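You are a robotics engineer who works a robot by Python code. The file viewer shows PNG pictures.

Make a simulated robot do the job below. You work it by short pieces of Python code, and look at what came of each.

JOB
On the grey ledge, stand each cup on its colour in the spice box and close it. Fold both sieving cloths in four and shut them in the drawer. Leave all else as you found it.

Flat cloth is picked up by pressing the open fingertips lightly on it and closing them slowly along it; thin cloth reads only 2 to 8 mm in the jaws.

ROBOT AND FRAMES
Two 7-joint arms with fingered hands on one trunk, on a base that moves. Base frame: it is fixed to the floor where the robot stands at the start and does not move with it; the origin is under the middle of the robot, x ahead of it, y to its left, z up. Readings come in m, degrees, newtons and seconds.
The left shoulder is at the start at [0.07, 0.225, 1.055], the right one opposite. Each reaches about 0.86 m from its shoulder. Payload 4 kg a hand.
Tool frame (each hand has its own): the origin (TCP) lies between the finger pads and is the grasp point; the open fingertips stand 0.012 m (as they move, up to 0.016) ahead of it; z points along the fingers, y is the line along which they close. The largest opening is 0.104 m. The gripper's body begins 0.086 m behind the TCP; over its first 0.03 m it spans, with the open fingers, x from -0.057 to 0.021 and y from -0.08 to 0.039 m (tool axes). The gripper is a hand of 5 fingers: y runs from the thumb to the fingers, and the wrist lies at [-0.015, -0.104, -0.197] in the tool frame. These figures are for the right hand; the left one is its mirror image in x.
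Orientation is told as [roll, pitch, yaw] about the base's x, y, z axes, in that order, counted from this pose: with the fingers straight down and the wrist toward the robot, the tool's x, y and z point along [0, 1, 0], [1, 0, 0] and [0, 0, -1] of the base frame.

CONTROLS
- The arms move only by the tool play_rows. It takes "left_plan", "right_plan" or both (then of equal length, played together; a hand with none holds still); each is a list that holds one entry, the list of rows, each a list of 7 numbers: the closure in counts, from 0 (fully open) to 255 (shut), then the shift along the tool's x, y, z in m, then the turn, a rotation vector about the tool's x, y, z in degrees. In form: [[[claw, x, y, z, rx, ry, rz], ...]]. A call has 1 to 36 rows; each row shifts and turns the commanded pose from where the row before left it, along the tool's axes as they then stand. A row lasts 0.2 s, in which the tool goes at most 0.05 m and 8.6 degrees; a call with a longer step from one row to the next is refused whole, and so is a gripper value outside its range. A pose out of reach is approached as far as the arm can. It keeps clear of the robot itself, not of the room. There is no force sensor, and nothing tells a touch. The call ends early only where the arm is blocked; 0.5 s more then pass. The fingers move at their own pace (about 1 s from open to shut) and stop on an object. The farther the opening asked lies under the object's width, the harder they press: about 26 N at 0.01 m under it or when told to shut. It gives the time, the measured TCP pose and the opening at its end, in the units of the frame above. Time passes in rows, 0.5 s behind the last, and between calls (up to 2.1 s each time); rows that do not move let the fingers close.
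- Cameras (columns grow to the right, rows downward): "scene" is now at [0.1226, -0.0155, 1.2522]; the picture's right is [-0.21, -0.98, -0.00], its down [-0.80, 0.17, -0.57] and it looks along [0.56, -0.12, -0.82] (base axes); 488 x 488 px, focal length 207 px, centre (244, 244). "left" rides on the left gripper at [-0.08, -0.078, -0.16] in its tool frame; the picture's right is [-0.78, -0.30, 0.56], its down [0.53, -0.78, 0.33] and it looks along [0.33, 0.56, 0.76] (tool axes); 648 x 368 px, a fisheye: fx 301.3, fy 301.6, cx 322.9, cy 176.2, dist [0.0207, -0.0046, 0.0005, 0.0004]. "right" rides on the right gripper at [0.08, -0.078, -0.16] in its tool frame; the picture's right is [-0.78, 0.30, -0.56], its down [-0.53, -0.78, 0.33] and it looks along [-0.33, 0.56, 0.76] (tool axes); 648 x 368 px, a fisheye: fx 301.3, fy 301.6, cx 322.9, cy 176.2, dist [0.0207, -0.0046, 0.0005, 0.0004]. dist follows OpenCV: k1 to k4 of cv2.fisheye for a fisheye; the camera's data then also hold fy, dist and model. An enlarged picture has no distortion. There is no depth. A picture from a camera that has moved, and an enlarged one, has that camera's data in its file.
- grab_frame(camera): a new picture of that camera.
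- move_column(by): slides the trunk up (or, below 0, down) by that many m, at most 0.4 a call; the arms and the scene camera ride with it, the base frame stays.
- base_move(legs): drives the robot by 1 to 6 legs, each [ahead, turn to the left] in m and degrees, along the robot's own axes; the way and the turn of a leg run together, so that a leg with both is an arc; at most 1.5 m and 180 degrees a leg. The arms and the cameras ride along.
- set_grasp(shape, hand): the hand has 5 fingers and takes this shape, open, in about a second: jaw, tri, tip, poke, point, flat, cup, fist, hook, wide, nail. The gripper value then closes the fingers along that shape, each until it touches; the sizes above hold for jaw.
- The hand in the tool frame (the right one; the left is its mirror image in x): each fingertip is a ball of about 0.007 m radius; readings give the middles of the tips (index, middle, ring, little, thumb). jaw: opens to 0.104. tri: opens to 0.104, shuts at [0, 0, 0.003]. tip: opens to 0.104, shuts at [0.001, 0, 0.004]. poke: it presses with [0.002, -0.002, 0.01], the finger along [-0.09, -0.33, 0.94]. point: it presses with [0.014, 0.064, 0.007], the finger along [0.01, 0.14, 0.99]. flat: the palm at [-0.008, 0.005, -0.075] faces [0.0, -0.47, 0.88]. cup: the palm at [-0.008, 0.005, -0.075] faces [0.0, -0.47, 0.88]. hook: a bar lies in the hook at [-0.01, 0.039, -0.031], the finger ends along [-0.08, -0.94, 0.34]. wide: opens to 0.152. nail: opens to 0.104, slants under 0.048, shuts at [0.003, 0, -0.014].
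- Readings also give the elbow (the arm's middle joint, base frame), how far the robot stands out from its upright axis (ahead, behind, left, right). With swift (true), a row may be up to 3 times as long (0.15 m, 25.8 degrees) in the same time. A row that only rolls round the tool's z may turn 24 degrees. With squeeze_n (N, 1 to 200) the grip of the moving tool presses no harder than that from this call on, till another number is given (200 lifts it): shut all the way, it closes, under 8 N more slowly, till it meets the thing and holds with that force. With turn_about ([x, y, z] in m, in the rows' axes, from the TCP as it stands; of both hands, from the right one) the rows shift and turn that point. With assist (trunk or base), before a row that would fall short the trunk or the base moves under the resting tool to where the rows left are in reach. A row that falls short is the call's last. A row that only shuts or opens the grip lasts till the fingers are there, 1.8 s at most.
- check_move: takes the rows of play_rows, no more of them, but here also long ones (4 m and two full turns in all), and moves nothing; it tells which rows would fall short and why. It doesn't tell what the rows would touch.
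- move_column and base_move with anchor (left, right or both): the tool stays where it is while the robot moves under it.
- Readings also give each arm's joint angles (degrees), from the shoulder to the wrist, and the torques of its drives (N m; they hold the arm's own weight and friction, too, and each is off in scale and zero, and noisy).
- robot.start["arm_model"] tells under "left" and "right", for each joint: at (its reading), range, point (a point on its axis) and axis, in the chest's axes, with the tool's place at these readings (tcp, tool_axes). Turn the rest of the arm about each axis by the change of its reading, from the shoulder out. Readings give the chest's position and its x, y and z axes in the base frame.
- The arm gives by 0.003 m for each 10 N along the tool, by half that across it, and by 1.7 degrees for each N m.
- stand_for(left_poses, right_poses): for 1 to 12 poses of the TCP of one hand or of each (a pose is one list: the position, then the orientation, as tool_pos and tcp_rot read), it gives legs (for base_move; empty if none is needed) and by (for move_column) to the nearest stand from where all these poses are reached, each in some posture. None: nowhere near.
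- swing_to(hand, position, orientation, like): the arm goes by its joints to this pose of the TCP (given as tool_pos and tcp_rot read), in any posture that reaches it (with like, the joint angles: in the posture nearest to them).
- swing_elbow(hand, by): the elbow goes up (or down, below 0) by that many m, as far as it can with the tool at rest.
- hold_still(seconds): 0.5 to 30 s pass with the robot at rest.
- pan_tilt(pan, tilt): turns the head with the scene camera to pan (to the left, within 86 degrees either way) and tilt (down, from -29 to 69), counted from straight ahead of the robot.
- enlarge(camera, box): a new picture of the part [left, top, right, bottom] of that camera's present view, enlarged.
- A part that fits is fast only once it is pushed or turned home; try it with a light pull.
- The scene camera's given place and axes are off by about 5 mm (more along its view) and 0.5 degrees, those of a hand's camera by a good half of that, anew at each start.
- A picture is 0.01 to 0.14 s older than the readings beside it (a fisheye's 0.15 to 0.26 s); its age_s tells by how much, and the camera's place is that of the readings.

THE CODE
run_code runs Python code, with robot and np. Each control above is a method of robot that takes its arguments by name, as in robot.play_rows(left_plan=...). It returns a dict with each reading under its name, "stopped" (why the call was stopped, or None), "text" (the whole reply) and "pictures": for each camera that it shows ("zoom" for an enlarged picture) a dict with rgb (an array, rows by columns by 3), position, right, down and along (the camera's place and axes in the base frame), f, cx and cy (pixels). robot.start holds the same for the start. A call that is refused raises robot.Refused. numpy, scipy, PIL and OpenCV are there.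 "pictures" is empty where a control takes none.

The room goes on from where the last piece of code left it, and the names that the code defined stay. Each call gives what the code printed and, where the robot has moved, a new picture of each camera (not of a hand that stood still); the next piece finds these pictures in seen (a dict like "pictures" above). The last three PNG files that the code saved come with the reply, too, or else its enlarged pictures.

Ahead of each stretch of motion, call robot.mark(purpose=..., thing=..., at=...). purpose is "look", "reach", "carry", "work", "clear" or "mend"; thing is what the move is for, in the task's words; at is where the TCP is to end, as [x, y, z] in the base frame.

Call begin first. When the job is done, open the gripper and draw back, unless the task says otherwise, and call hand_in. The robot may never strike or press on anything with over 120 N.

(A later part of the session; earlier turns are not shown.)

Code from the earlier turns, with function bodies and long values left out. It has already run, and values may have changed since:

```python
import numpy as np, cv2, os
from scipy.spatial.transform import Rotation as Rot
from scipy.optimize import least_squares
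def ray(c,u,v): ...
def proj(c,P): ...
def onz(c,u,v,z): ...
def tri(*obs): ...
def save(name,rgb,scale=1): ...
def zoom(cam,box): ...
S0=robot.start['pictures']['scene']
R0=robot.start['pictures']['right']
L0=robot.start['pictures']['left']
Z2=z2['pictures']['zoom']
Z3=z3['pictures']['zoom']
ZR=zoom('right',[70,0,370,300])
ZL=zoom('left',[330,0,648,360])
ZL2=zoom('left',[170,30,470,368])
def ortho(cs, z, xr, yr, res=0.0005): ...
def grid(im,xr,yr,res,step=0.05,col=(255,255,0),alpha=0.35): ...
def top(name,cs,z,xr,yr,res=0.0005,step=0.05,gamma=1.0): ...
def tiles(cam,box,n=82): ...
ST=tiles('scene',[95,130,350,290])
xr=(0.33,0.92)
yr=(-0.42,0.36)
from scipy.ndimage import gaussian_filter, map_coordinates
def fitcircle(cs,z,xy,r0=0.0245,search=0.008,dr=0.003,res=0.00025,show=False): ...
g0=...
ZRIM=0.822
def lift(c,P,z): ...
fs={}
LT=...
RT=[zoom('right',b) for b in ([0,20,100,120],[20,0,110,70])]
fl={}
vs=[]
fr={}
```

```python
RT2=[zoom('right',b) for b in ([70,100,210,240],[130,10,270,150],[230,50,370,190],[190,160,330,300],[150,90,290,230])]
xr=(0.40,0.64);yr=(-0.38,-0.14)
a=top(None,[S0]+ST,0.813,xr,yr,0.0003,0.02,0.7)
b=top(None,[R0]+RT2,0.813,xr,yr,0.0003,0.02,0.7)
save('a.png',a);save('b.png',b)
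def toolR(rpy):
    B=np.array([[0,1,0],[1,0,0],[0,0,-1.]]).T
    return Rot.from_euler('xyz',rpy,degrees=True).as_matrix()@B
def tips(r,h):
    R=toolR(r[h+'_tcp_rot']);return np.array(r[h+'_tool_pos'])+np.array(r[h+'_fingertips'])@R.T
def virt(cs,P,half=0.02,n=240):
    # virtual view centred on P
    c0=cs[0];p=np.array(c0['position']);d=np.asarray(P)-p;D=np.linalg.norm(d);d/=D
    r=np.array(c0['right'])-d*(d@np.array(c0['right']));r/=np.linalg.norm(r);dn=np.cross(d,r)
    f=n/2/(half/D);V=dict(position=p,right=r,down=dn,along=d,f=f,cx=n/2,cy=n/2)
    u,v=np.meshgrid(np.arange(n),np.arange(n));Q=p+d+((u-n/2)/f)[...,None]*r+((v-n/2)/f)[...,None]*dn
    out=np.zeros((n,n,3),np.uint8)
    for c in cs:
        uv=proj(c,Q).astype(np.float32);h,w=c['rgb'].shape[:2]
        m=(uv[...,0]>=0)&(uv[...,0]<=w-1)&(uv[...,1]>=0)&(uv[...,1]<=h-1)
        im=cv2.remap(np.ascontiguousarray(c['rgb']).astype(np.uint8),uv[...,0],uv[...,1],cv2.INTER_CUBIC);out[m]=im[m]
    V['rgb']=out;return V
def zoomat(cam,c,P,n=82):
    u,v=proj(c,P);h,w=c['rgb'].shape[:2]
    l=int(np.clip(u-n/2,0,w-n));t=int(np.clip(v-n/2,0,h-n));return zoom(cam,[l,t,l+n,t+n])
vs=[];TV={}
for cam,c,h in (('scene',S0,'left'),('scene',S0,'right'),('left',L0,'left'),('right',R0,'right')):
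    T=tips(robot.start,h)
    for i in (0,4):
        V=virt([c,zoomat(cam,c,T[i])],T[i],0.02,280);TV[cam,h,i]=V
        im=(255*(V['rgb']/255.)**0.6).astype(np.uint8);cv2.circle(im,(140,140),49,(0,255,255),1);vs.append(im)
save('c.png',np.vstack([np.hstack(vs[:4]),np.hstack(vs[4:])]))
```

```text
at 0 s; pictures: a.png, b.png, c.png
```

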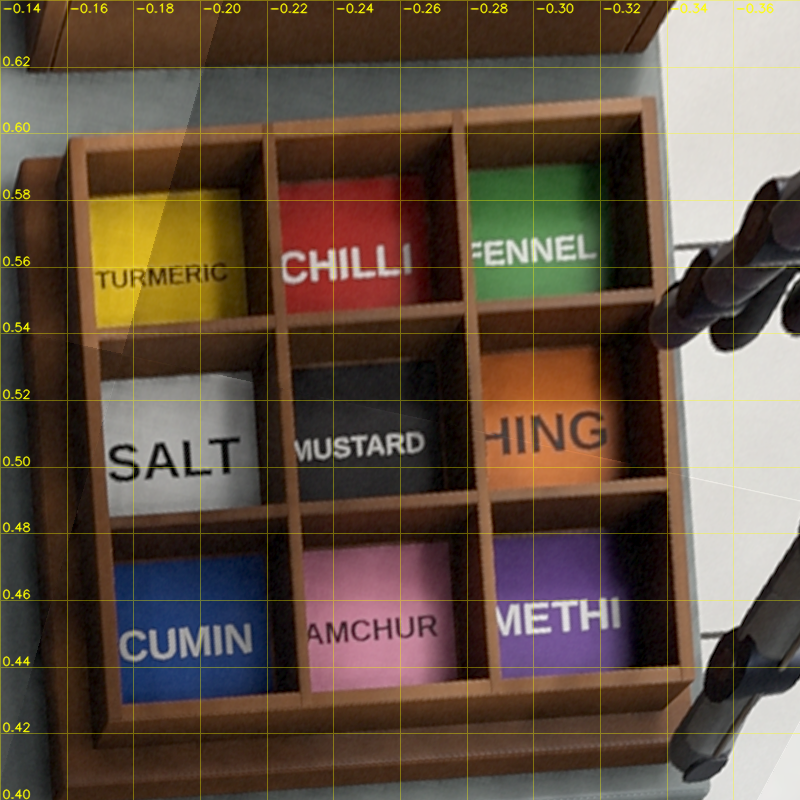

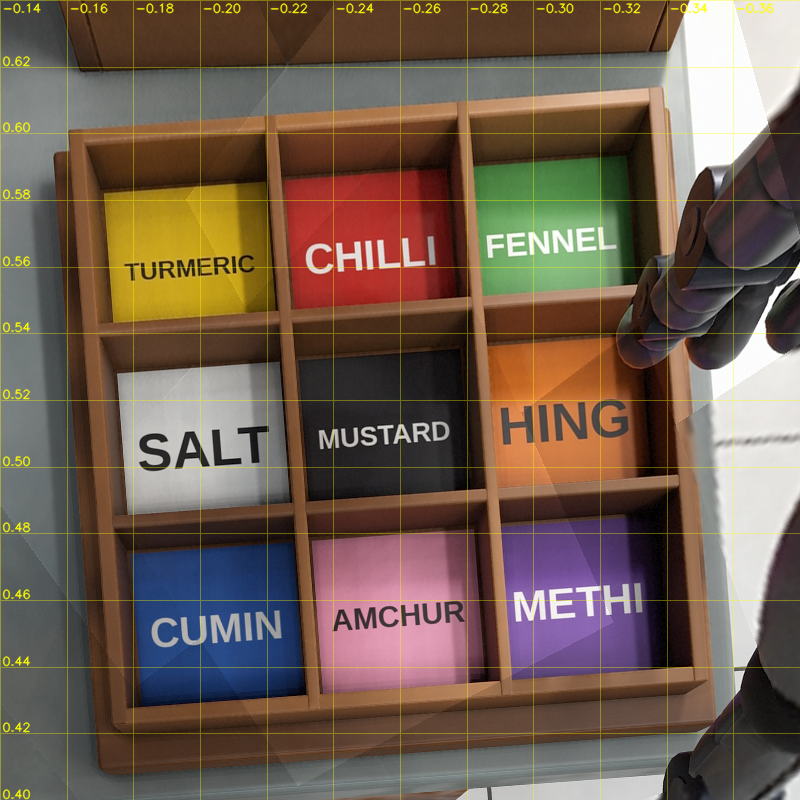

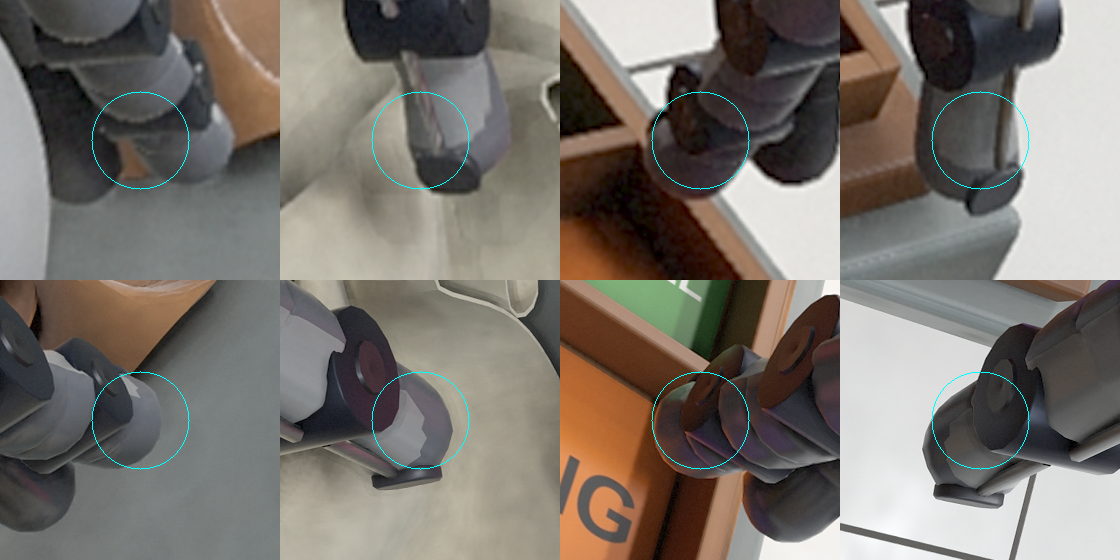

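```python
def corr(c,q):
    # q: 3 shift + 3 rotvec in camera axes
    M=np.array([c['right'],c['down'],c['along']],float).T
    U,_,Vt=np.linalg.svd(M);M=U@Vt
    M2=M@Rot.from_rotvec(q[3:]).as_matrix()
    d=dict(c);d['position']=np.array(c['position'])+M@q[:3];d['right'],d['down'],d['along']=M2.T
    return d
def camdir(c,P):
    M=np.array([c['right'],c['down'],c['along']],float);d=M@(np.asarray(P)-np.array(c['position']));return d/np.linalg.norm(d)
OBS=[] # (camname, camdict, dir in cam axes, key, sigma m)
def addP(name,c,P,key,s): OBS.append((name,c,camdir(c,P),key,s))
def addpx(name,c,u,v,key,s):
    p,d=ray(c,u,v);addP(name,c,p+d,key,s)
ga=[[(77,146),(270,131),(459,119),(648,106)],[(92,335),(281,323),(471,309),(660,296)],[(103,523),(295,510),(484,497),(674,484)],[(114,714),(307,700),(497,687),(687,673)]]
gb=[[(77,137),(272,123),(464,109),(657,95)],[(92,330),(286,318),(477,304),(672,291)],[(106,523),(300,509),(492,496),(686,482)],[(120,716),(313,702),(506,688),(701,674)]]
for nm,c,g in (('scene',S0,ga),('right',R0,gb)):
    for i in range(4):
        for j in range(4):
            u,v=g[i][j];addP(nm,c,[0.64-v*0.0003,-0.14-u*0.0003,0.813],('grid',i,j),0.0007)
for nm,c,F in (('scene',S0,fs),('left',L0,fl),('right',R0,fr)):
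    for k,(P,r) in F.items(): addP(nm,c,P,('cup',k),0.0007)
tp={('scene','left',0):(183,135),('scene','left',4):(180,125),('scene','right',0):(133,150),('scene','right',4):(127,152),('left','left',0):(113,138),('left','left',4):(123,155),('right','right',0):(146,150),('right','right',4):(132,160)}
FIX={}
for (cam,h,i),(u,v) in tp.items():
    nom=np.array([[0.006,0.0585,0.003],0,0,0,[0,-0.0595,0.002]][i],float)*([-1,1,1] if h=='left' else 1)
    FIX['tip',h,i]=np.array(robot.start[h+'_tool_pos'])+toolR(robot.start[h+'_tcp_rot'])@nom
    addpx(cam,TV[cam,h,i],u,v,('tip',h,i),0.0015)
    OBS[-1]=(cam,{'scene':S0,'left':L0,'right':R0}[cam],camdir({'scene':S0,'left':L0,'right':R0}[cam],sum(ray(TV[cam,h,i],u,v))),('tip',h,i),0.0015)
free={'lidtFL':[('scene',Z2,104,180),('right',ZR,430,60),('left',ZL,558,82)],'lidbFL':[('scene',Z2,103,226),('right',ZR,407,126),('left',ZL,533,143)],'knob':[('scene',Z2,180,70),('right',ZR,612,76)],'plBL':[('scene',Z2,107,248),('right',ZR,369,135)],'clothc':[('left',ZL2,527,627)]}
for k,l in free.items():
    for nm,c,u,v in l: addpx(nm,c,u,v,('pt',k),0.002)
addP('scene',S0,[0.92-696*0.0007,0.36-281*0.0007,0.78],('pt','clothc'),0.001)
cups=list(g0);pts=list(free)
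def unpack(x):
    Q={'scene':x[0:6],'left':x[6:12],'right':x[12:18]}
    gx,gy,gz,ga_,gp=x[18:23];zr=x[23]
    W=dict(FIX)
    ex=np.array([np.cos(ga_),np.sin(ga_),0]);ey=np.array([-np.sin(ga_),np.cos(ga_),0])
    for i in range(4):
        for j in range(4): W['grid',i,j]=np.array([gx,gy,gz])+gp*((1.5-i)*ex+(1.5-j)*ey)
    for n,k in enumerate(cups): W['cup',k]=np.array([x[24+2*n],x[25+2*n],zr])
    for n,k in enumerate(pts): W['pt',k]=x[42+3*n:45+3*n]
    return Q,W
SIG={'scene':np.array([.004,.004,.007,.007,.007,.007]),'left':np.array([.0025,.0025,.004,.004,.004,.004]),'right':np.array([.0025,.0025,.004,.004,.004,.004])}
def resid(x):
    Q,W=unpack(x);r=[]
    for nm,c,d,key,s in OBS:
        cc=corr(c,Q[nm]);D=np.linalg.norm(W[key]-cc['position'])
        r+=list((camdir(cc,W[key])-d)*D/s)
    for k in Q: r+=list(Q[k]/SIG[k])
    return np.array(r)
x0=np.r_[np.zeros(18),0.517,-0.255,0.813,0.07,0.058,0.822,np.ravel([fs[k][0][:2] for k in cups]),0.652,-0.156,0.835,0.652,-0.156,0.783,0.742,-0.248,0.869,0.606,-0.15,0.8,0.43,0.17,0.78]
o=least_squares(resid,x0,loss='soft_l1',x_scale=0.001)
Q,W=unpack(o.x);cov=np.linalg.inv(o.jac.T@o.jac);sd=np.sqrt(np.diag(cov))
print(Q);print('grid',o.x[18:23],np.degrees(o.x[21]),sd[18:23],'rim',o.x[23],sd[23])
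for k in W:
    if k[0] in('cup','pt'):print(k,W[k])
rr=resid(o.x)
for n,ob in enumerate(OBS):
    e=np.linalg.norm(rr[3*n:3*n+3])
    if e>1.2: print(ob[0],ob[3],round(e*ob[4],4))
```

```text
{'scene': array([ 0.0013,  0.0006, -0.0092,  0.0003, -0.0057, -0.0038]), 'left': array([ 0.0027, -0.0001,  0.002 ,  0.0031,  0.0023,  0.0013]), 'right': array([-0.0006, -0.0015,  0.0027,  0.0013,  0.0009, -0.0006])}
grid [ 0.5214 -0.2563  0.8107  0.0729  0.0582] 4.178682092542655 [0.0017 0.0012 0.0022 0.0028 0.0003] rim 0.8243991047944051 0.0020968872792530148
('cup', 'pink') [0.4549 0.1152 0.8244]
('cup', 'blue') [0.4388 0.0244 0.8244]
('cup', 'yellow') [ 0.4443 -0.072   0.8244]
('cup', 'orange') [0.5092 0.0218 0.8244]
('cup', 'white') [ 0.5126 -0.0493  0.8244]
('cup', 'black') [0.5829 0.0865 0.8244]
('cup', 'purple') [ 0.5922 -0.033   0.8244]
('cup', 'green') [0.6747 0.0757 0.8244]
('cup', 'red') [ 0.6779 -0.0695  0.8244]
('pt', 'lidtFL') [ 0.6518 -0.1552  0.8362]
('pt', 'lidbFL') [ 0.6514 -0.1555  0.7874]
('pt', 'knob') [ 0.7531 -0.248   0.8656]
('pt', 'plBL') [ 0.6113 -0.1494  0.7975]
('pt', 'clothc') [0.4282 0.1674 0.7847]
at 0 s; pictures: none, as the robot has not moved
```

```python
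QC={k:v.copy() for k,v in Q.items()}
def C(name,c): return corr(c,QC[name])
A=zoom('scene',[0,40,160,200]);B=zoom('left',[0,0,170,170]);D=zoom('scene',[200,230,290,320])
save('a.png',A['rgb']);save('b.png',B['rgb']);save('c.png',D['rgb'])
```

```text
at 0 s; pictures: a.png, b.png, c.png
```

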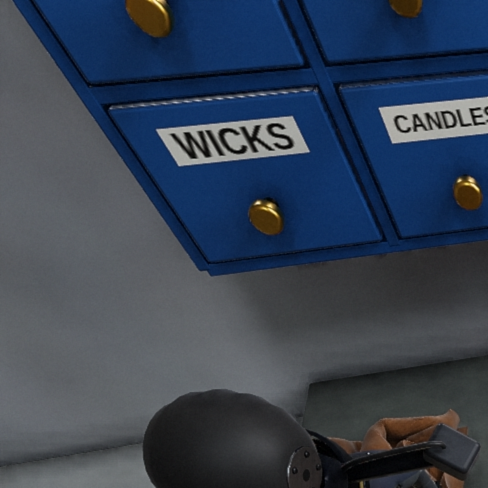

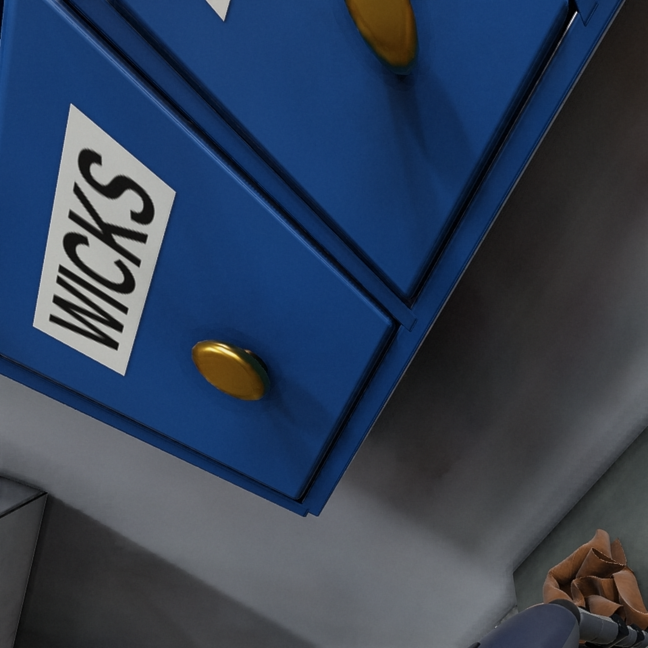

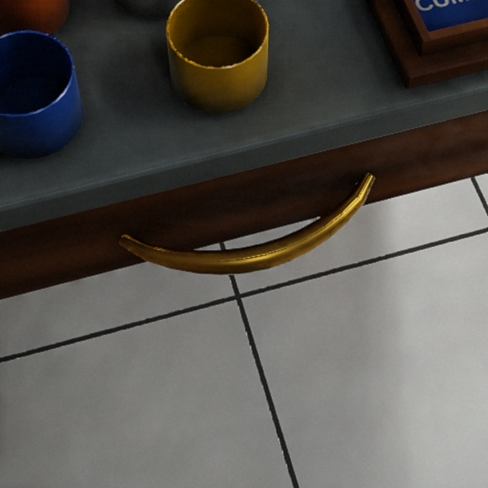

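```python
Ac,Bc,Dc=C('scene',A),C('left',B),C('scene',D);ZRc=C('right',ZR);ZLc=C('left',ZL);S0c=C('scene',S0)
print('cab corner',tri((Ac,211,276),(Bc,318,516)))
print('label TL',tri((Ac,156,129),(Bc,33,325)),'label BR',tri((Ac,310,151),(Bc,176,192)))
print('knob',tri((Ac,265,217),(Bc,226,370)))
print('ledge back left',tri((Ac,309,384),(Bc,513,573)))
print('handle right end',tri((Dc,371,176),(ZRc,107,447)))
ZT=0.785
print('ledge FL',onz(ZLc,288,530,ZT),'front',onz(Dc,0,207,ZT),onz(Dc,488,88,ZT),'FR',onz(C('scene',Z2),447,382,ZT))
print('back', onz(S0c,102,166,ZT),onz(S0c,230,147,ZT))
X,_=tri((Ac,211,276),(Bc,318,516))
print('cab right',onz(S0c,287,102,X[2]))
Z2c=C('scene',Z2)
for n,(u,v) in dict(FL=(104,180),FR=(318,148),BL=(53,58),BR=(238,33)).items(): print('lid',n,onz(Z2c,u,v,0.836))
for n,(u,v) in dict(FL=(188,432),BL=(107,248),).items(): print('plate',n,onz(Z2c,u,v,0.795))
```

```text
cab corner (array([0.736 , 0.3113, 0.9939]), [0.0001, 0.0001])
label TL (array([0.7321, 0.2816, 1.0944]), [0.0002, 0.0002]) label BR (array([0.739 , 0.1918, 1.0727]), [0.0005, 0.0005])
knob (array([0.7096, 0.235 , 1.0427]), [0.0003, 0.0003])
ledge back left (array([0.9202, 0.3804, 0.7792]), [0.001, 0.001])
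handle right end (array([ 0.4061, -0.1497,  0.7175]), [0.0, 0.0])
ledge FL [0.3728 0.3365 0.785 ] front [0.3901 0.0449 0.785 ] [ 0.4076 -0.2056  0.785 ] FR [ 0.4238 -0.3765  0.785 ]
back [0.9079 0.3732 0.785 ] [ 0.9357 -0.1259  0.785 ]
cab right [ 0.7815 -0.2859  0.9939]
lid FL [ 0.6541 -0.1554  0.836 ]
lid FR [ 0.6581 -0.3514  0.836 ]
lid BL [ 0.8508 -0.1492  0.836 ]
lid BR [ 0.8572 -0.3448  0.836 ]
plate FL [ 0.4135 -0.163   0.795 ]
plate BL [ 0.6151 -0.1503  0.795 ]
at 0 s; pictures: none, as the robot has not moved
```

```python
from scipy.spatial.transform import Slerp
ST8={'last':robot.start}
CMD={h:[np.array(robot.start[h+'_tool_pos'],float),toolR(robot.start[h+'_tcp_rot']),0.0] for h in('left','right')}
B0=np.array([[0,1,0],[1,0,0],[0,0,-1.]]).T
def rpy(R): return Rot.from_matrix(R@B0.T).as_euler('xyz',degrees=True)
def ori(yaw=0,pitch=0,roll=0): return toolR([roll,pitch,yaw])
def claw(w): return float(np.clip(255*(1-w/0.104),0,255))
def ang(Ra,Rb): return np.degrees(Rot.from_matrix(Ra.T@Rb).magnitude())
def dense(start,wps,rad=0.03,n=40):
    # polyline through waypoints (pos,R,claw[,speed]) with rounded corners
    P=[np.array(start[0],float)];Rs=[start[1]];G=[start[2]];V=[None]
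    for w in wps:
        P.append(np.array(w[0],float) if w[0] is not None else P[-1]);Rs.append(w[1] if len(w)>1 and w[1] is not None else Rs[-1]);G.append(w[2] if len(w)>2 and w[2] is not None else G[-1]);V.append(w[3] if len(w)>3 else None)
    m=len(P)-1;t=np.linspace(0,m,m*n+1)
    lin=lambda s:np.array([np.interp(s,np.arange(m+1),np.array(P)[:,k]) for k in range(3)]).T
    pos=lin(t)
    for i in range(1,m):
        la=np.linalg.norm(P[i]-P[i-1]);lb=np.linalg.norm(P[i+1]-P[i])
        if la<1e-5 or lb<1e-5: continue
        r=min(rad,la*0.5,lb*0.5);ta,tb=i-r/la,i+r/lb
        a,b=lin(np.array([ta]))[0],lin(np.array([tb]))[0]
        for k in np.where((t>ta)&(t<tb))[0]:
            s=0.5*(t[k]-ta)/(i-ta) if t[k]<=i else 0.5+0.5*(t[k]-i)/(tb-i)
            pos[k]=(1-s)**2*a+2*s*(1-s)*P[i]+s*s*b
    rot=Slerp(np.arange(m+1),Rot.from_matrix(np.array(Rs)))(t)
    g=np.interp(t,np.arange(m+1),G)
    vv=np.array([V[min(m,int(np.floor(x+1e-9))+1)] or np.nan for x in t[:-1]],float)
    return t,pos,rot,g,vv
def plan(moves,v=0.042,w=7.5,rad=0.03,acc=0.02):
    # moves: hand -> waypoints; the same count of waypoints keeps two hands in step
    D={h:dense(CMD[h],wp,rad) for h,wp in moves.items()}
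    sync=len({len(d[0]) for d in D.values()})==1
    def cost(d):
        t,pos,rot,g,vv=d;ds=np.linalg.norm(np.diff(pos,axis=0),axis=1);da=np.degrees((rot[:-1].inv()*rot[1:]).magnitude())
        L=np.maximum(ds,da/w*v)+1e-7;vm=np.where(np.isnan(vv),v,vv);return L,vm
    def times(L,vm):
        s=np.r_[vm[0],np.minimum(vm[:-1],vm[1:]),vm[-1]];s[0]=min(s[0],0.008);s[-1]=min(s[-1],0.004)
        for k in range(len(L)): s[k+1]=min(s[k+1],np.sqrt(s[k]**2+2*acc*L[k]))
        for k in range(len(L)-1,-1,-1): s[k]=min(s[k],np.sqrt(s[k+1]**2+2*acc*L[k]))
        return np.r_[0,np.cumsum(L/(0.5*(s[:-1]+s[1:])))]
    if sync:
        cs=[cost(d) for d in D.values()];T0=times(np.max([c[0] for c in cs],0),np.min([c[1] for c in cs],0));T={h:T0 for h in D}
    else: T={h:times(*cost(d)) for h,d in D.items()}
    N=max(1,int(np.ceil(max(x[-1] for x in T.values()))));out={}
    for h,(t,pos,rot,g,vv) in D.items():
        Nh=max(1,int(np.ceil(T[h][-1])))
        tt=np.interp(np.minimum(np.arange(1,N+1),Nh)/Nh*T[h][-1],T[h],t);tt=np.clip(tt,t[0],t[-1])
        pp=np.array([np.interp(tt,t,pos[:,k]) for k in range(3)]).T;RR=Slerp(t,rot)(tt).as_matrix();gg=np.interp(tt,t,g)
        out[h]=[(pp[k],RR[k],gg[k]) for k in range(N)]
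    return out
def torows(h,poses,start=None):
    p,R,_=start or CMD[h];rows=[]
    for q,S,g in poses:
        rows.append([float(round(g))]+[float(x) for x in R.T@(q-p)]+[float(x) for x in Rot.from_matrix(R.T@S).as_rotvec(degrees=True)]);p,R=q,S
    return rows
def resync(r,hs=('left','right')):
    for h in hs: CMD[h][0]=np.array(r[h+'_tool_pos'],float);CMD[h][1]=toolR(r[h+'_tcp_rot'])
def report(r,hs):
    for h in hs:
        print(' ',h,'pos',np.array(r[h+'_tool_pos']),'rot',r[h+'_tcp_rot'],'err mm',np.round(1000*(np.array(r[h+'_tool_pos'])-CMD[h][0]),1),'w',r[h+'_grip_width'],'t',r['clock'])
def play(PL,quiet=False,**kw):
    N=len(next(iter(PL.values())));r=None
    for s in range(0,N,36):
        a={h+'_plan':[torows(h,P[s:s+36])] for h,P in PL.items()}
        r=robot.play_rows(**a,**kw);ST8['last']=r
        for h,P in PL.items(): CMD[h]=list(P[min(N,s+36)-1])
        if r['stopped']:
            print('STOPPED',r['stopped']);report(r,PL);resync(r,PL);raise RuntimeError('stopped: '+str(r['stopped']))
    if not quiet: report(r,PL)
    return r
def check(PL):
    a={h+'_plan':[torows(h,P[:36])] for h,P in PL.items()}
    r=robot.check_move(**a);print(len(next(iter(PL.values()))),'rows:',r['text'][:700]);return r
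def hold(PL,n,**g):
    for h in PL:
        p,R,c=PL[h][-1];PL[h]+= [(p,R,g.get(h,c))]*n
    return PL
def grip(n=1,sq=None,**g):
    PL={h:[(CMD[h][0],CMD[h][1],c)]*n for h,c in g.items()}
    return play(PL,**({'squeeze_n':sq} if sq else {}))
def frame(cam): return C(cam,robot.grab_frame(camera=cam)['pictures'][cam])
def zoomC(cam,c,P,n=82):
    return C(cam,zoomat(cam,c,P,n))
CUP={k:W['cup',k].copy() for k in cups}
GRID=o.x[18:23].copy()
CELL={'yellow':(0,0),'red':(0,1),'green':(0,2),'white':(1,0),'black':(1,1),'orange':(1,2),'blue':(2,0),'pink':(2,1),'purple':(2,2)}
def cell(k):
    i,j=CELL[k];a=GRID[3];return GRID[:2]+GRID[4]*((1-i)*np.array([np.cos(a),np.sin(a)])+(1-j)*np.array([-np.sin(a),np.cos(a)]))
robot.mark(purpose='reach',thing='purple cup',at=[0.592,-0.033,0.818])
r=robot.set_grasp(shape='tri',hand='right');print(r['text'])
```

```text
clock: 0.9
left_tool_pos: [0.5321, 0.1786, 0.8368]
left_tcp_rot: [0.0, 0.0, 0.0]
left_grip_width: 0.1036
left_shape: jaw
left_fingertips: [[-0.0061, 0.0575, 0.0033], [0.0113, 0.0591, 0.004], [0.0276, 0.0607, 0.0003], [0.0427, 0.0569, -0.0182], [-0.0002, -0.0595, 0.0023]]
left_joint angles: [32.3, 12.1, -14.3, 119.0, 11.3, -111.0, 19.6]
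left_joint torques: [13.07, -0.47, 2.91, 4.85, -0.23, 0.73, 0.01]
left_elbow: [0.259, 0.289, 0.791]
right_tool_pos: [0.4485, -0.3198, 0.8588]
right_tcp_rot: [0.0, 0.0, 0.0]
right_grip_width: 0.102
right_shape: tri
right_fingertips: [[0.0079, 0.0574, 0.0037], [-0.0095, 0.0587, 0.0032], [-0.0256, -0.0068, -0.0532], [-0.0372, -0.0087, -0.0552], [-0.0004, -0.0591, 0.0018]]
right_joint angles: [17.3, 51.0, 1.5, 132.5, 48.6, -99.5, 31.3]
right_joint torques: [8.49, 8.0, 4.59, 2.27, -0.17, 0.65, -0.05]
right_elbow: [0.151, -0.482, 0.863]
trunk travel left (down, up): [-0.55, 0.39]
robot x, y, heading: [-0.0013, 0.0002, -0.1]
stands out: [0.61, 0.27, 0.35, 0.56]
chest position: [0.0001, 0.0, 1.0545]
chest axes: [[1.0, 0.0, -0.0001], [0.0, 1.0, 0.0001], [0.0001, -0.0001, 1.0]]
head pan, tilt: [-12.2, 55.1]
at 1 s; pictures: scene
```

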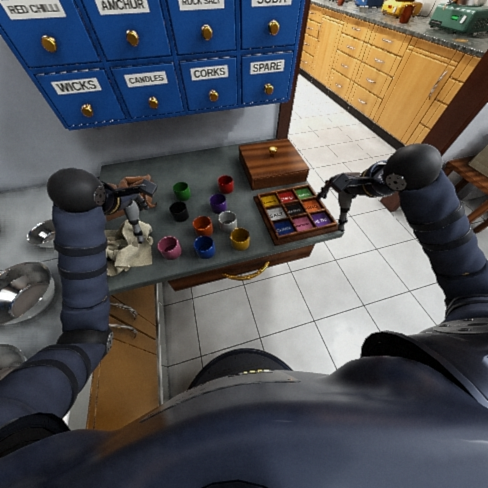

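```python
RC=ori(49)
p=CUP['purple']
PL=plan({'right':[([0.50,-0.2,0.89],ori(25),claw(0.085)),([p[0],p[1],0.885],RC,claw(0.072)),([p[0],p[1],0.85],RC,claw(0.072))],
         'left':[([0.52,0.20,0.90],),([0.47,0.30,0.93],)]})
check(PL)
seq=[]
for k in ['purple','pink','orange','blue','black','green','white','red','yellow']:
    seq+=[(np.r_[CUP[k][:2],0.818],RC,80),(np.r_[CUP[k][:2],0.88],RC,80),(np.r_[cell(k),0.88],RC,80),(np.r_[cell(k),0.828],RC,80)]
check({'right':seq[:16]});check({'right':seq[16:]})
```

```text
11 rows: every row is in reach
left fingertips at the last pose, as now bent (base frame): [[0.528, 0.294, 0.927], [0.529, 0.311, 0.926], [0.53, 0.328, 0.93], [0.527, 0.343, 0.949], [0.411, 0.3, 0.928]]
right fingertips at the last pose, as now bent (base frame): [[0.623, 0.017, 0.847], [0.637, 0.006, 0.846], [0.606, -0.055, 0.903], [0.615, -0.063, 0.905], [0.553, -0.077, 0.848]]
16 rows: every row is in reach
right fingertips at the last pose, as now bent (base frame): [[0.49, -0.153, 0.825], [0.504, -0.164, 0.824], [0.473, -0.224, 0.881], [0.482, -0.233, 0.883], [0.42, -0.247, 0.826]]
20 rows: every row is in reach
right fingertips at the last pose, as now bent (base frame): [[0.606, -0.144, 0.825], [0.621, -0.155, 0.824], [0.589, -0.216, 0.881], [0.598, -0.224, 0.883], [0.536, -0.238, 0.826]]
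at 1 s; pictures: scene
```

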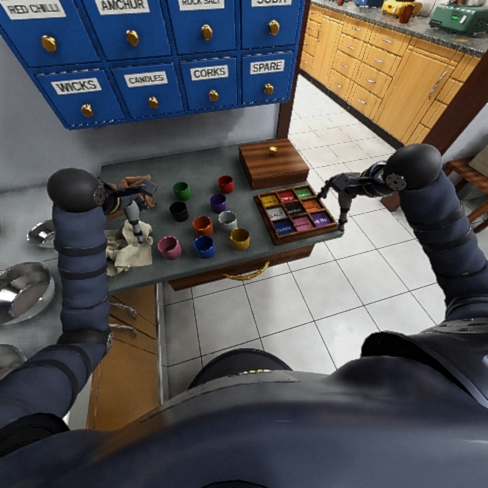

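```python
robot.mark(purpose='reach',thing='purple cup',at=[float(p[0]),float(p[1]),0.818])
r=play(PL);print(r['right_fingertips'],r['right_joint angles'],r['chest position'])
R1=frame('right');S1=frame('scene');L1=frame('left')
def draw(c,Ps,col=(0,255,255),sc=1,im=None):
    if im is None: im=cv2.resize(c['rgb'].astype(np.uint8),None,fx=sc,fy=sc,interpolation=cv2.INTER_CUBIC)
    for u,v in proj(c,np.array(Ps)):
        if abs(u)<5000 and abs(v)<5000: cv2.circle(im,(int(round((u+.5)*sc-.5)),int(round((v+.5)*sc-.5))),1,col,-1)
    return im
def circ(P,r=0.025,n=40):
    t=np.linspace(0,2*np.pi,n,endpoint=False);return np.array(P)+r*np.stack([np.cos(t),np.sin(t),0*t],-1)
save('a.png',draw(R1,np.vstack([circ(CUP[k]) for k in cups]),sc=2))
```

```text
right pos [ 0.592  -0.0331  0.8495] rot [-0.1, 0.3, 49.1] err mm [-0.2 -0.1 -0.5] w 0.0709 t 3.6
  left pos [0.4703 0.3002 0.93  ] rot [0.0, 0.0, 0.0] err mm [0.3 0.2 0. ] w 0.1036 t 3.6
[[0.0081, 0.0429, 0.0048], [-0.0081, 0.0431, 0.0039], [-0.0249, -0.0076, -0.0553], [-0.0362, -0.0081, -0.0619], [0.0002, -0.0434, 0.0029]] [55.0, 15.5, -38.0, 91.1, 50.7, -87.5, -2.3] [0.0002, 0.0004, 1.0552]
at 4 s; pictures: scene, right, left, a.png
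```

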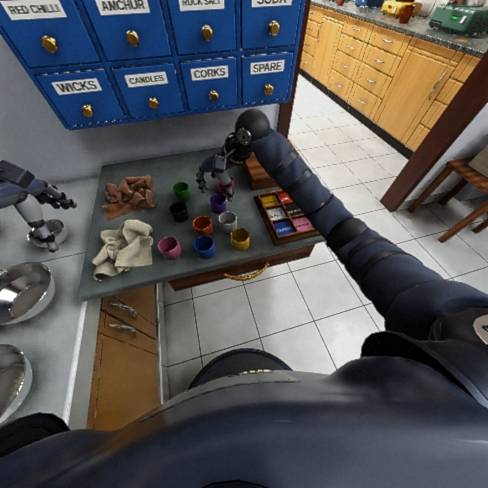

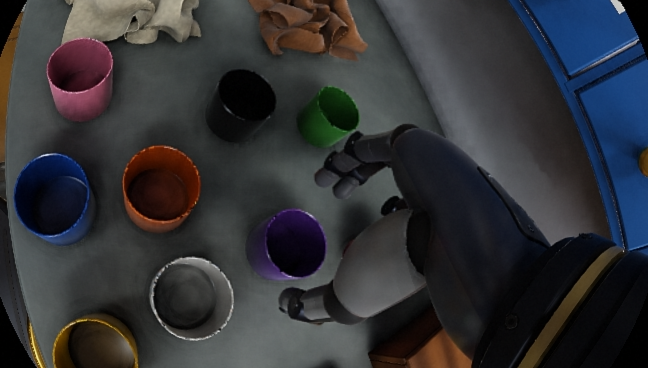

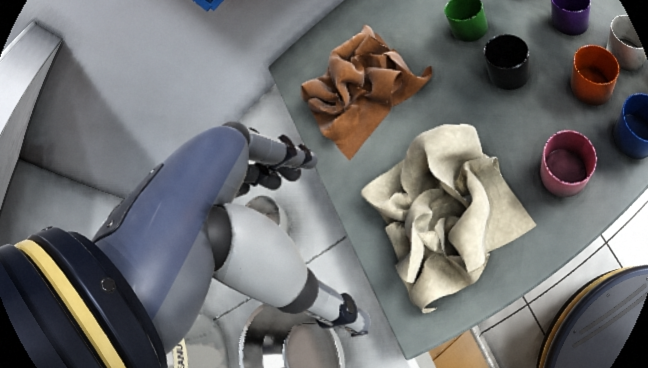

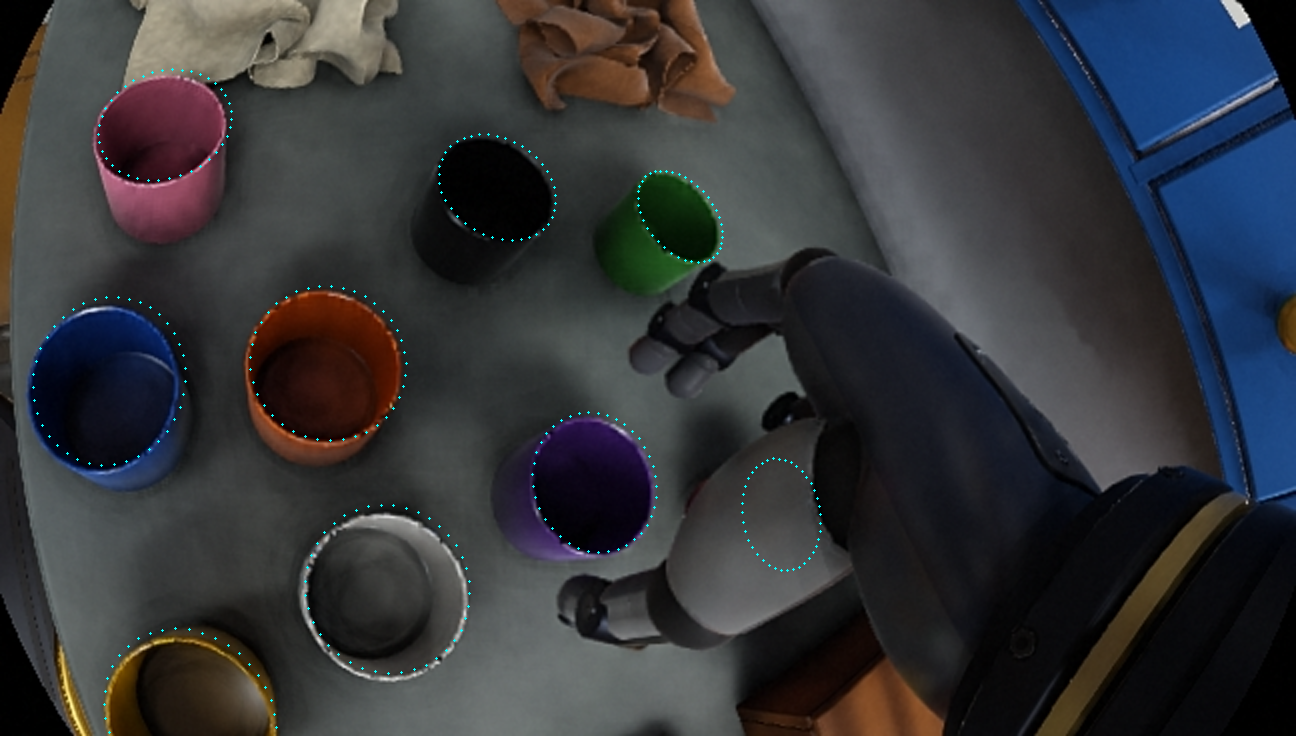

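```python
def rawframe(cam): return robot.grab_frame(camera=cam)['pictures'][cam]
def addcups(cam,ks):
    c=rawframe(cam);vs=[]
    for k in ks:
        z=zoomat(cam,c,CUP[k],120)
        P,r,vis=fitcircle([c,z],CUP[k][2],CUP[k][:2],r0=0.0243,search=0.005,dr=0.001);vs.append(cv2.resize(vis,(200,200)))
        addP(cam,c,P,('cup',k),0.0007);print(cam,k,P,round(r,4))
    return vs
vs=addcups('right',['pink','blue','orange','white','purple','black','green','yellow'])+addcups('left',['pink','orange','black','green'])
save('a.png',np.vstack([np.hstack(vs[i:i+4]) for i in (0,4,8)]))
def solve():
    global o,Q,W,QC,CUP,GRID
    o=least_squares(resid,o.x,loss='soft_l1',x_scale=0.001)
    Q,W=unpack(o.x);sd=np.sqrt(np.diag(np.linalg.inv(o.jac.T@o.jac)))
    print(Q);print('grid',o.x[18:23],np.degrees(o.x[21]),sd[18:23],'rim',o.x[23],sd[23])
    for k in W:
        if k[0] in('cup','pt'):print(k,W[k])
    rr=resid(o.x)
    for n,ob in enumerate(OBS):
        e=np.linalg.norm(rr[3*n:3*n+3])
        if e>1.5: print(ob[0],ob[3],round(e*ob[4],4))
    QC={k:v.copy() for k,v in Q.items()};CUP={k:W['cup',k].copy() for k in cups};GRID=o.x[18:23].copy()
solve()
```

```text
right pink [0.4512 0.1119 0.8244] 0.0237
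right blue [0.4337 0.0202 0.8244] 0.0246
right orange [0.5064 0.0185 0.8244] 0.0248
right white [ 0.5093 -0.0532  0.8244] 0.0245
right purple [ 0.5904 -0.0373  0.8244] 0.0241
right black [0.5807 0.0832 0.8244] 0.0248
right green [0.6729 0.0726 0.8244] 0.024
right yellow [ 0.4418 -0.0768  0.8244] 0.024
left pink [0.4547 0.1153 0.8244] 0.024
left orange [0.5105 0.0223 0.8244] 0.024
left black [0.5848 0.0878 0.8244] 0.0253
left green [0.6774 0.0769 0.8244] 0.024
{'scene': array([ 0.0037,  0.0008, -0.0073,  0.0018, -0.0078, -0.0065]), 'left': array([ 0.0039, -0.0007,  0.0011,  0.001 ,  0.0017,  0.0002]), 'right': array([ 0.    , -0.002 ,  0.0041,  0.0019,  0.0011, -0.0022])}
grid [ 0.5225 -0.257   0.8106  0.0753  0.0581] 4.313675828744316 [0.0016 0.001  0.0022 0.0025 0.0003] rim 0.8244043315129393 0.0019298074766382109
('cup', 'pink') [0.4542 0.1131 0.8244]
('cup', 'blue') [0.4382 0.0225 0.8244]
('cup', 'yellow') [ 0.4452 -0.0735  0.8244]
('cup', 'orange') [0.509  0.0205 0.8244]
('cup', 'white') [ 0.5126 -0.0505  0.8244]
('cup', 'black') [0.5825 0.0852 0.8244]
('cup', 'purple') [ 0.5921 -0.0342  0.8244]
('cup', 'green') [0.6741 0.0747 0.8244]
('cup', 'red') [ 0.678  -0.0701  0.8244]
('pt', 'lidtFL') [ 0.6518 -0.1559  0.8364]
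('pt', 'lidbFL') [ 0.6514 -0.1562  0.7877]
('pt', 'knob') [ 0.7544 -0.2483  0.8652]
('pt', 'plBL') [ 0.6121 -0.1501  0.7973]
('pt', 'clothc') [0.4275 0.1653 0.7851]
at 4 s; pictures: a.png
```

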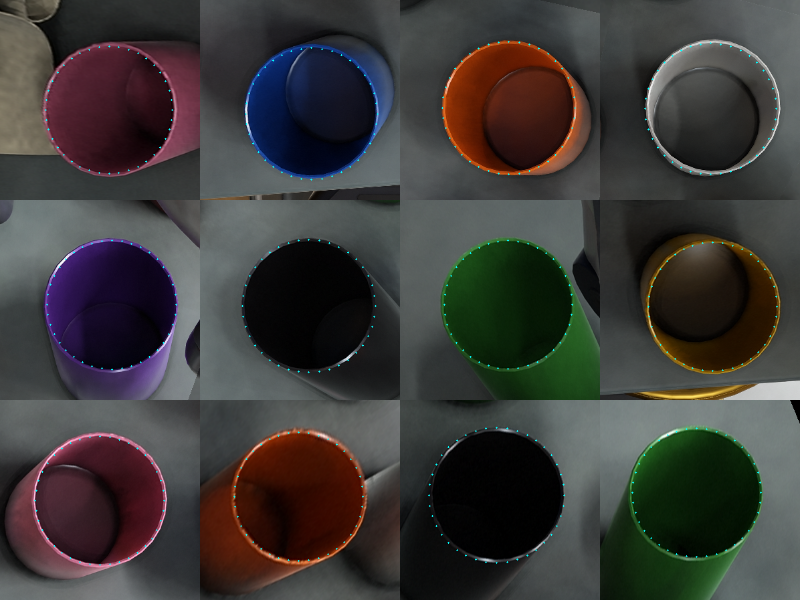

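```python
p=CUP['purple'];ZG=0.818
play(plan({'right':[([p[0],p[1],ZG],RC,claw(0.070),0.02)]}))
r=grip(right=claw(0.030),sq=10);print(r['right_fingertips'])
def inhand(z=None,search=0.005):
    c=rawframe('right');r=ST8['last'];T=np.array(r['right_tool_pos']);P=T+[0,0,0.0065 if z is None else z]
    zz=zoomat('right',c,P,130);c2,z2=C('right',c),C('right',zz)
    X,rad,vis=fitcircle([c2,z2],P[2],P[:2],r0=0.0243,search=search,dr=0.001)
    return X-T,rad,vis,[c2,z2]
d,rad,vis,_=inhand();print('cup - tcp',d,rad);save('a.png',vis,2)
```

```text
right pos [ 0.5922 -0.0342  0.8177] rot [0.0, 0.3, 49.0] err mm [ 0.1 -0.  -0.3] w 0.0696 t 4.6
  right pos [ 0.5923 -0.0343  0.818 ] rot [0.0, 0.3, 49.0] err mm [ 0.2 -0.1  0. ] w 0.0436 t 5.7
[[0.0089, 0.0279, 0.0048], [-0.0084, 0.0265, 0.0036], [-0.0245, -0.0065, -0.0574], [-0.0369, -0.0087, -0.0646], [-0.0004, -0.03, 0.0037]]
cup - tcp [-0.0005  0.0003  0.0065] 0.02350488369011235
at 6 s; pictures: scene, right, a.png
```

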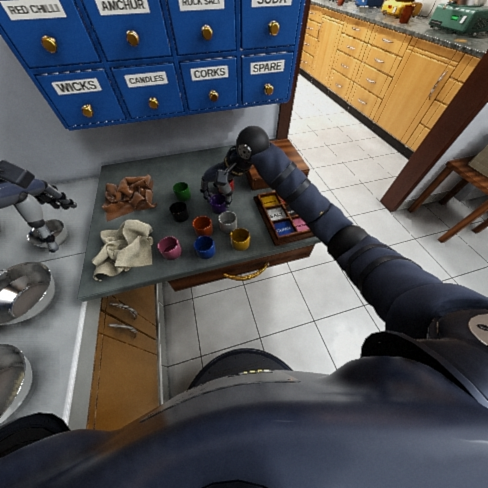

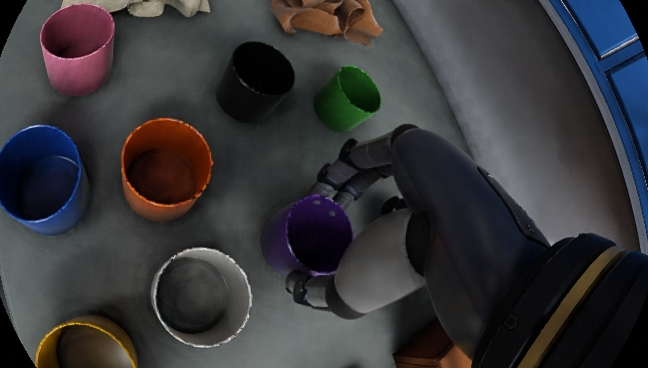

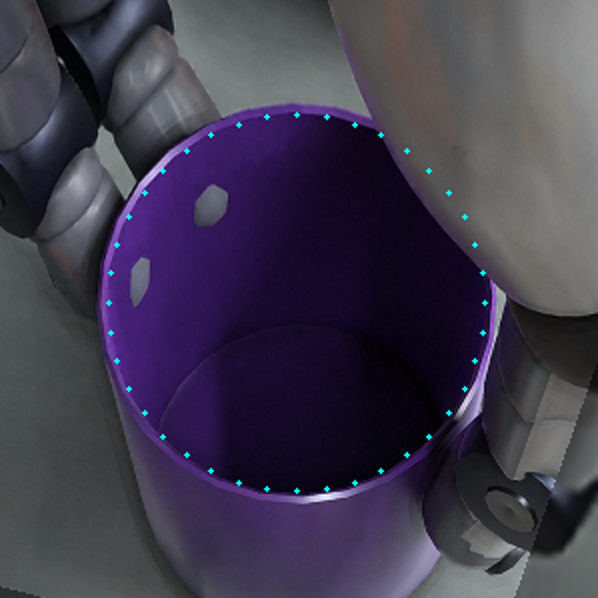

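```python
def carry(k,zt=0.882,zh=0.852):
    p=CMD['right'][0];c=cell(k)
    robot.mark(purpose='carry',thing=k+' cup',at=[float(c[0]),float(c[1]),0.829])
    return play(plan({'right':[([p[0],p[1],zt],),([c[0],c[1],zt],),([c[0],c[1],zh],)]},rad=0.018))
def gridpts():
    a=GRID[3];ex=np.array([np.cos(a),np.sin(a),0]);ey=np.array([-np.sin(a),np.cos(a),0]);P=[]
    for i in range(4):
        for s in np.linspace(-1.5,1.5,37):
            P.append(GRID[:3]+GRID[4]*((1.5-i)*ex+s*ey));P.append(GRID[:3]+GRID[4]*((1.5-i)*ey+s*ex))
    return np.array(P)
def overcell(name='a.png'):
    d,rad,vis,cs=inhand();T=np.array(ST8['last']['right_tool_pos']);print('cup - tcp',d,round(rad,4))
    c=rawframe('right');z=C('right',zoomat('right',c,T-[0,0,0.03],220))
    im=draw(z,gridpts());im=draw(z,circ(T+d,0.0245),(255,255,0),im=im);im=draw(z,circ(T+d-[0,0,0.04],0.0245),(255,0,0),im=im)
    save(name,im);return d
r=carry('purple');d=overcell()
```

```text
right pos [ 0.4691 -0.3198  0.8525] rot [0.0, 0.2, 49.0] err mm [ 0.2 -0.5  0.5] w 0.0413 t 8.4
cup - tcp [-0.0005  0.0007  0.0065] 0.0234
at 8 s; pictures: scene, right, a.png
```

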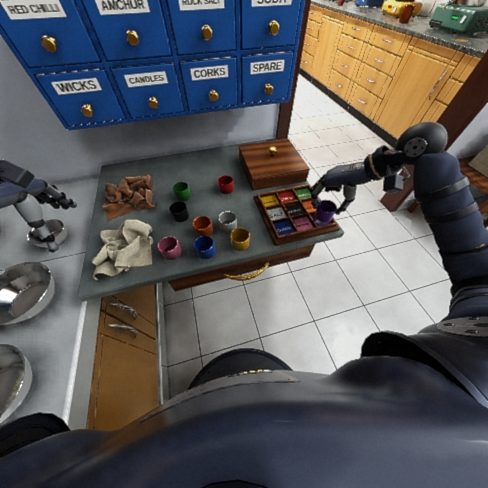

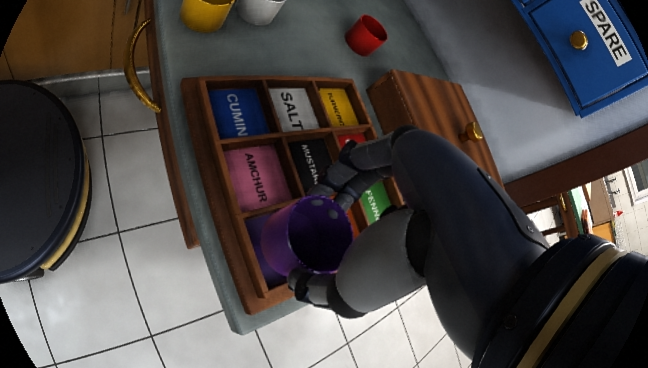

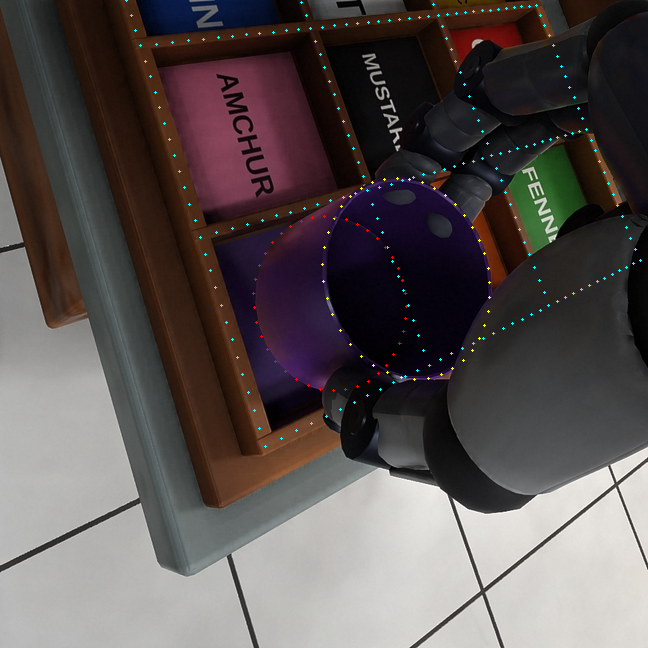

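```python
R2=rawframe('right');RT3=[zoom('right',b) for b in ([170,60,300,190],[270,60,400,190],[190,170,330,320])]
xr=(0.40,0.64);yr=(-0.38,-0.14)
im=ortho([C('right',c) for c in [R2]+RT3],GRID[2],xr,yr,0.0003);im=(255*(im/255.)**0.55).astype(np.uint8)
for P in gridpts(): cv2.circle(im,(int(round((yr[1]-P[1])/0.0003)),int(round((xr[1]-P[0])/0.0003))),1,(0,255,255),-1)
save('a.png',im)
HZ=zoom('right',[90,0,210,120]);save('b.png',HZ['rgb'])
LZ=zoom('right',[350,50,530,230]);save('c.png',LZ['rgb'])
```

```text
at 8 s; pictures: a.png, b.png, c.png
```

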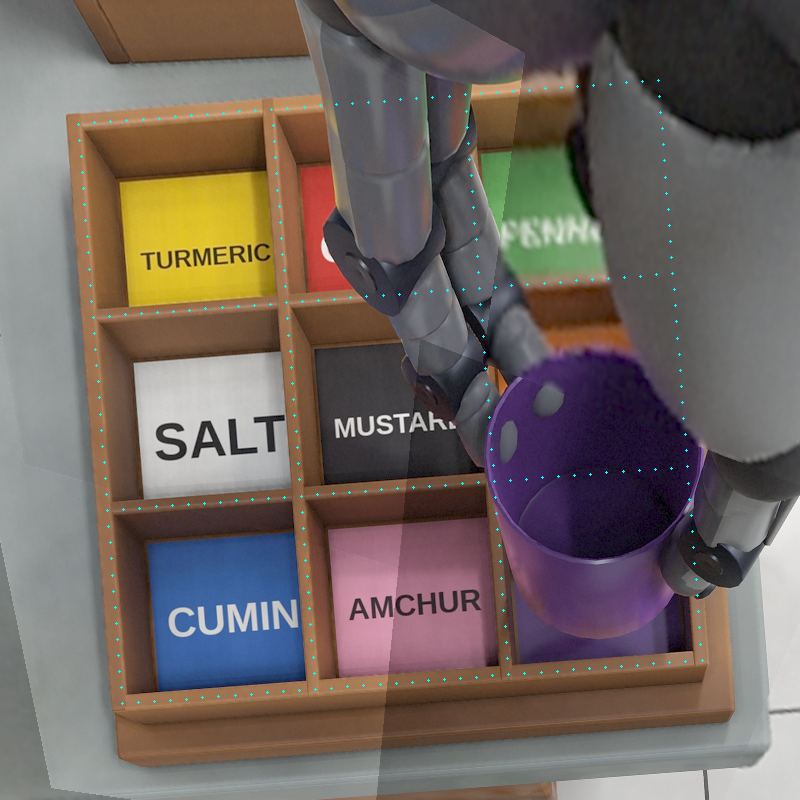

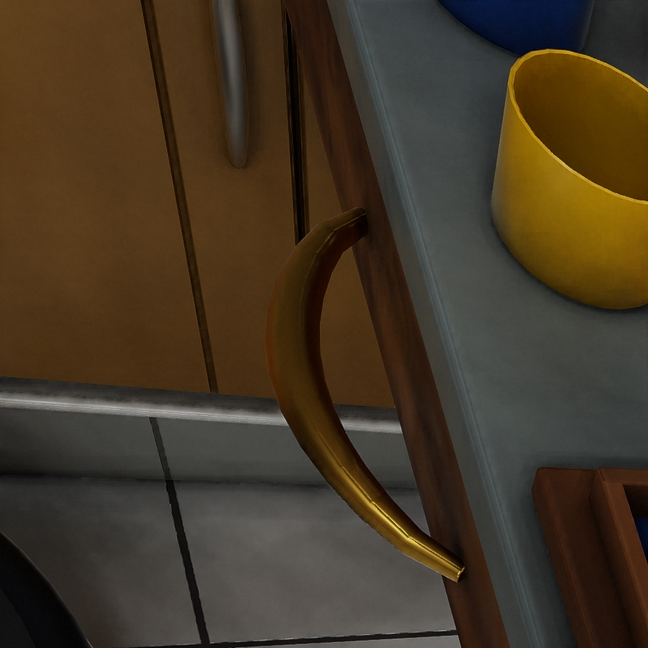

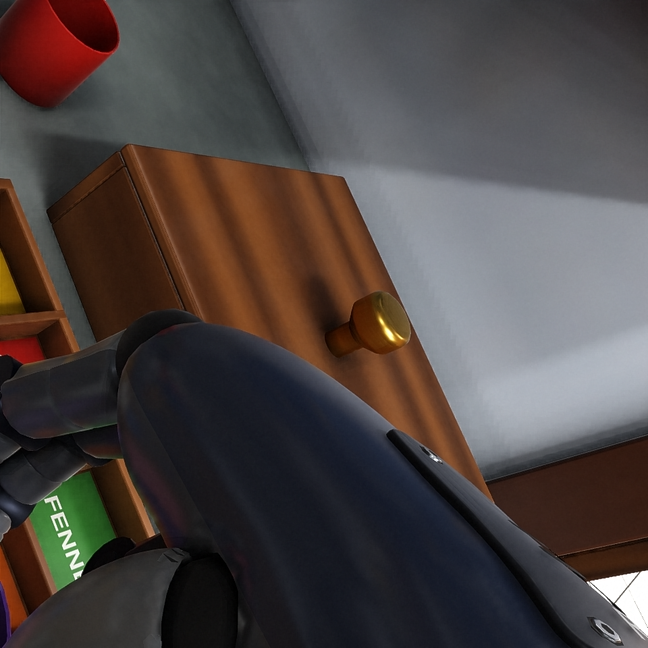

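```python
R2c=C('right',R2);zg=GRID[2]
for (i,j),(u,v) in {(0,0):(75,121),(0,1):(268,106),(1,0):(90,314),(1,1):(283,301),(2,0):(105,507),(2,1):(297,493),(3,0):(120,701),(3,1):(312,687),(3,2):(505,673),(3,3):(698,659)}.items():
    OBS.append(('right',R2,camdir(R2c,[0.64-v*0.0003,-0.14-u*0.0003,zg]),('grid',i,j),0.0007))
addpx('right',LZ,395,316,('pt','knob'),0.001);addpx('right',LZ,124,147,('pt','lidtFL'),0.001);addpx('right',LZ,47,210,('pt','lidbFL'),0.001)
uvs=[proj(R2c,[0.64-v*0.0003,-0.14-u*0.0003,zg]) for u,v in ((155,450),(120,181),(285,417))]
solve()
def o2px(c,u,v,z): return proj(c,[0.64-v*0.0003,-0.14-u*0.0003,z])
print('floor S',tri((C('right',R2),*uvs[0]),(C('right',R0),*o2px(R0,139,462,0.813)),(C('scene',S0),*o2px(S0,109,472,0.813))))
print('floor T',tri((C('right',R2),*uvs[2]),(C('right',R0),*o2px(R0,268,427,0.813)),(C('scene',S0),*o2px(S0,239,438,0.813))))
print('handle ends',tri((C('right',HZ),461,574),(C('scene',D),371,176),(C('right',ZR),107,447)),tri((C('right',HZ),361,215),(C('scene',D),122,241)))
print('handle mid',onz(C('scene',D),257,258,0.7175))
print(cell('purple'))
```

```text
{'scene': array([ 0.0035,  0.0009, -0.007 ,  0.0022, -0.0077, -0.0065]), 'left': array([ 0.0039, -0.0006,  0.0003,  0.0012,  0.0024,  0.0002]), 'right': array([-0.    , -0.0023,  0.0033,  0.002 , -0.0002, -0.0022])}
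grid [ 0.5217 -0.2561  0.8118  0.0751  0.0579] 4.300326640576388 [0.0004 0.0004 0.0011 0.0023 0.0002] rim 0.8255279974655519 0.0011927311972554974
('cup', 'pink') [0.4536 0.1129 0.8255]
('cup', 'blue') [0.4376 0.0225 0.8255]
('cup', 'yellow') [ 0.4446 -0.0732  0.8255]
('cup', 'orange') [0.5082 0.0205 0.8255]
('cup', 'white') [ 0.5118 -0.0503  0.8255]
('cup', 'black') [0.5815 0.085  0.8255]
('cup', 'purple') [ 0.591  -0.034   0.8255]
('cup', 'green') [0.6727 0.0745 0.8255]
('cup', 'red') [ 0.6768 -0.0698  0.8255]
('pt', 'lidtFL') [ 0.6507 -0.1557  0.8366]
('pt', 'lidbFL') [ 0.6501 -0.1557  0.7889]
('pt', 'knob') [ 0.7561 -0.249   0.8664]
('pt', 'plBL') [ 0.6109 -0.1496  0.7986]
('pt', 'clothc') [0.4271 0.1649 0.7862]
left ('tip', 'left', 4) 0.0024
right ('pt', 'knob') 0.0037
floor S (array([ 0.5132, -0.1776,  0.7985]), [0.0001, 0.0001, 0.0001])
floor T (array([ 0.5248, -0.2186,  0.7977]), [0.0003, 0.0001, 0.0002])
handle ends (array([ 0.4068, -0.1505,  0.7185]), [0.0003, 0.0001, 0.0003]) (array([ 0.396 , -0.0102,  0.7173]), [0.0001, 0.0001])
handle mid [ 0.3715 -0.0786  0.7175]
[ 0.4683 -0.3182]
at 8 s; pictures: none, as the robot has not moved
```

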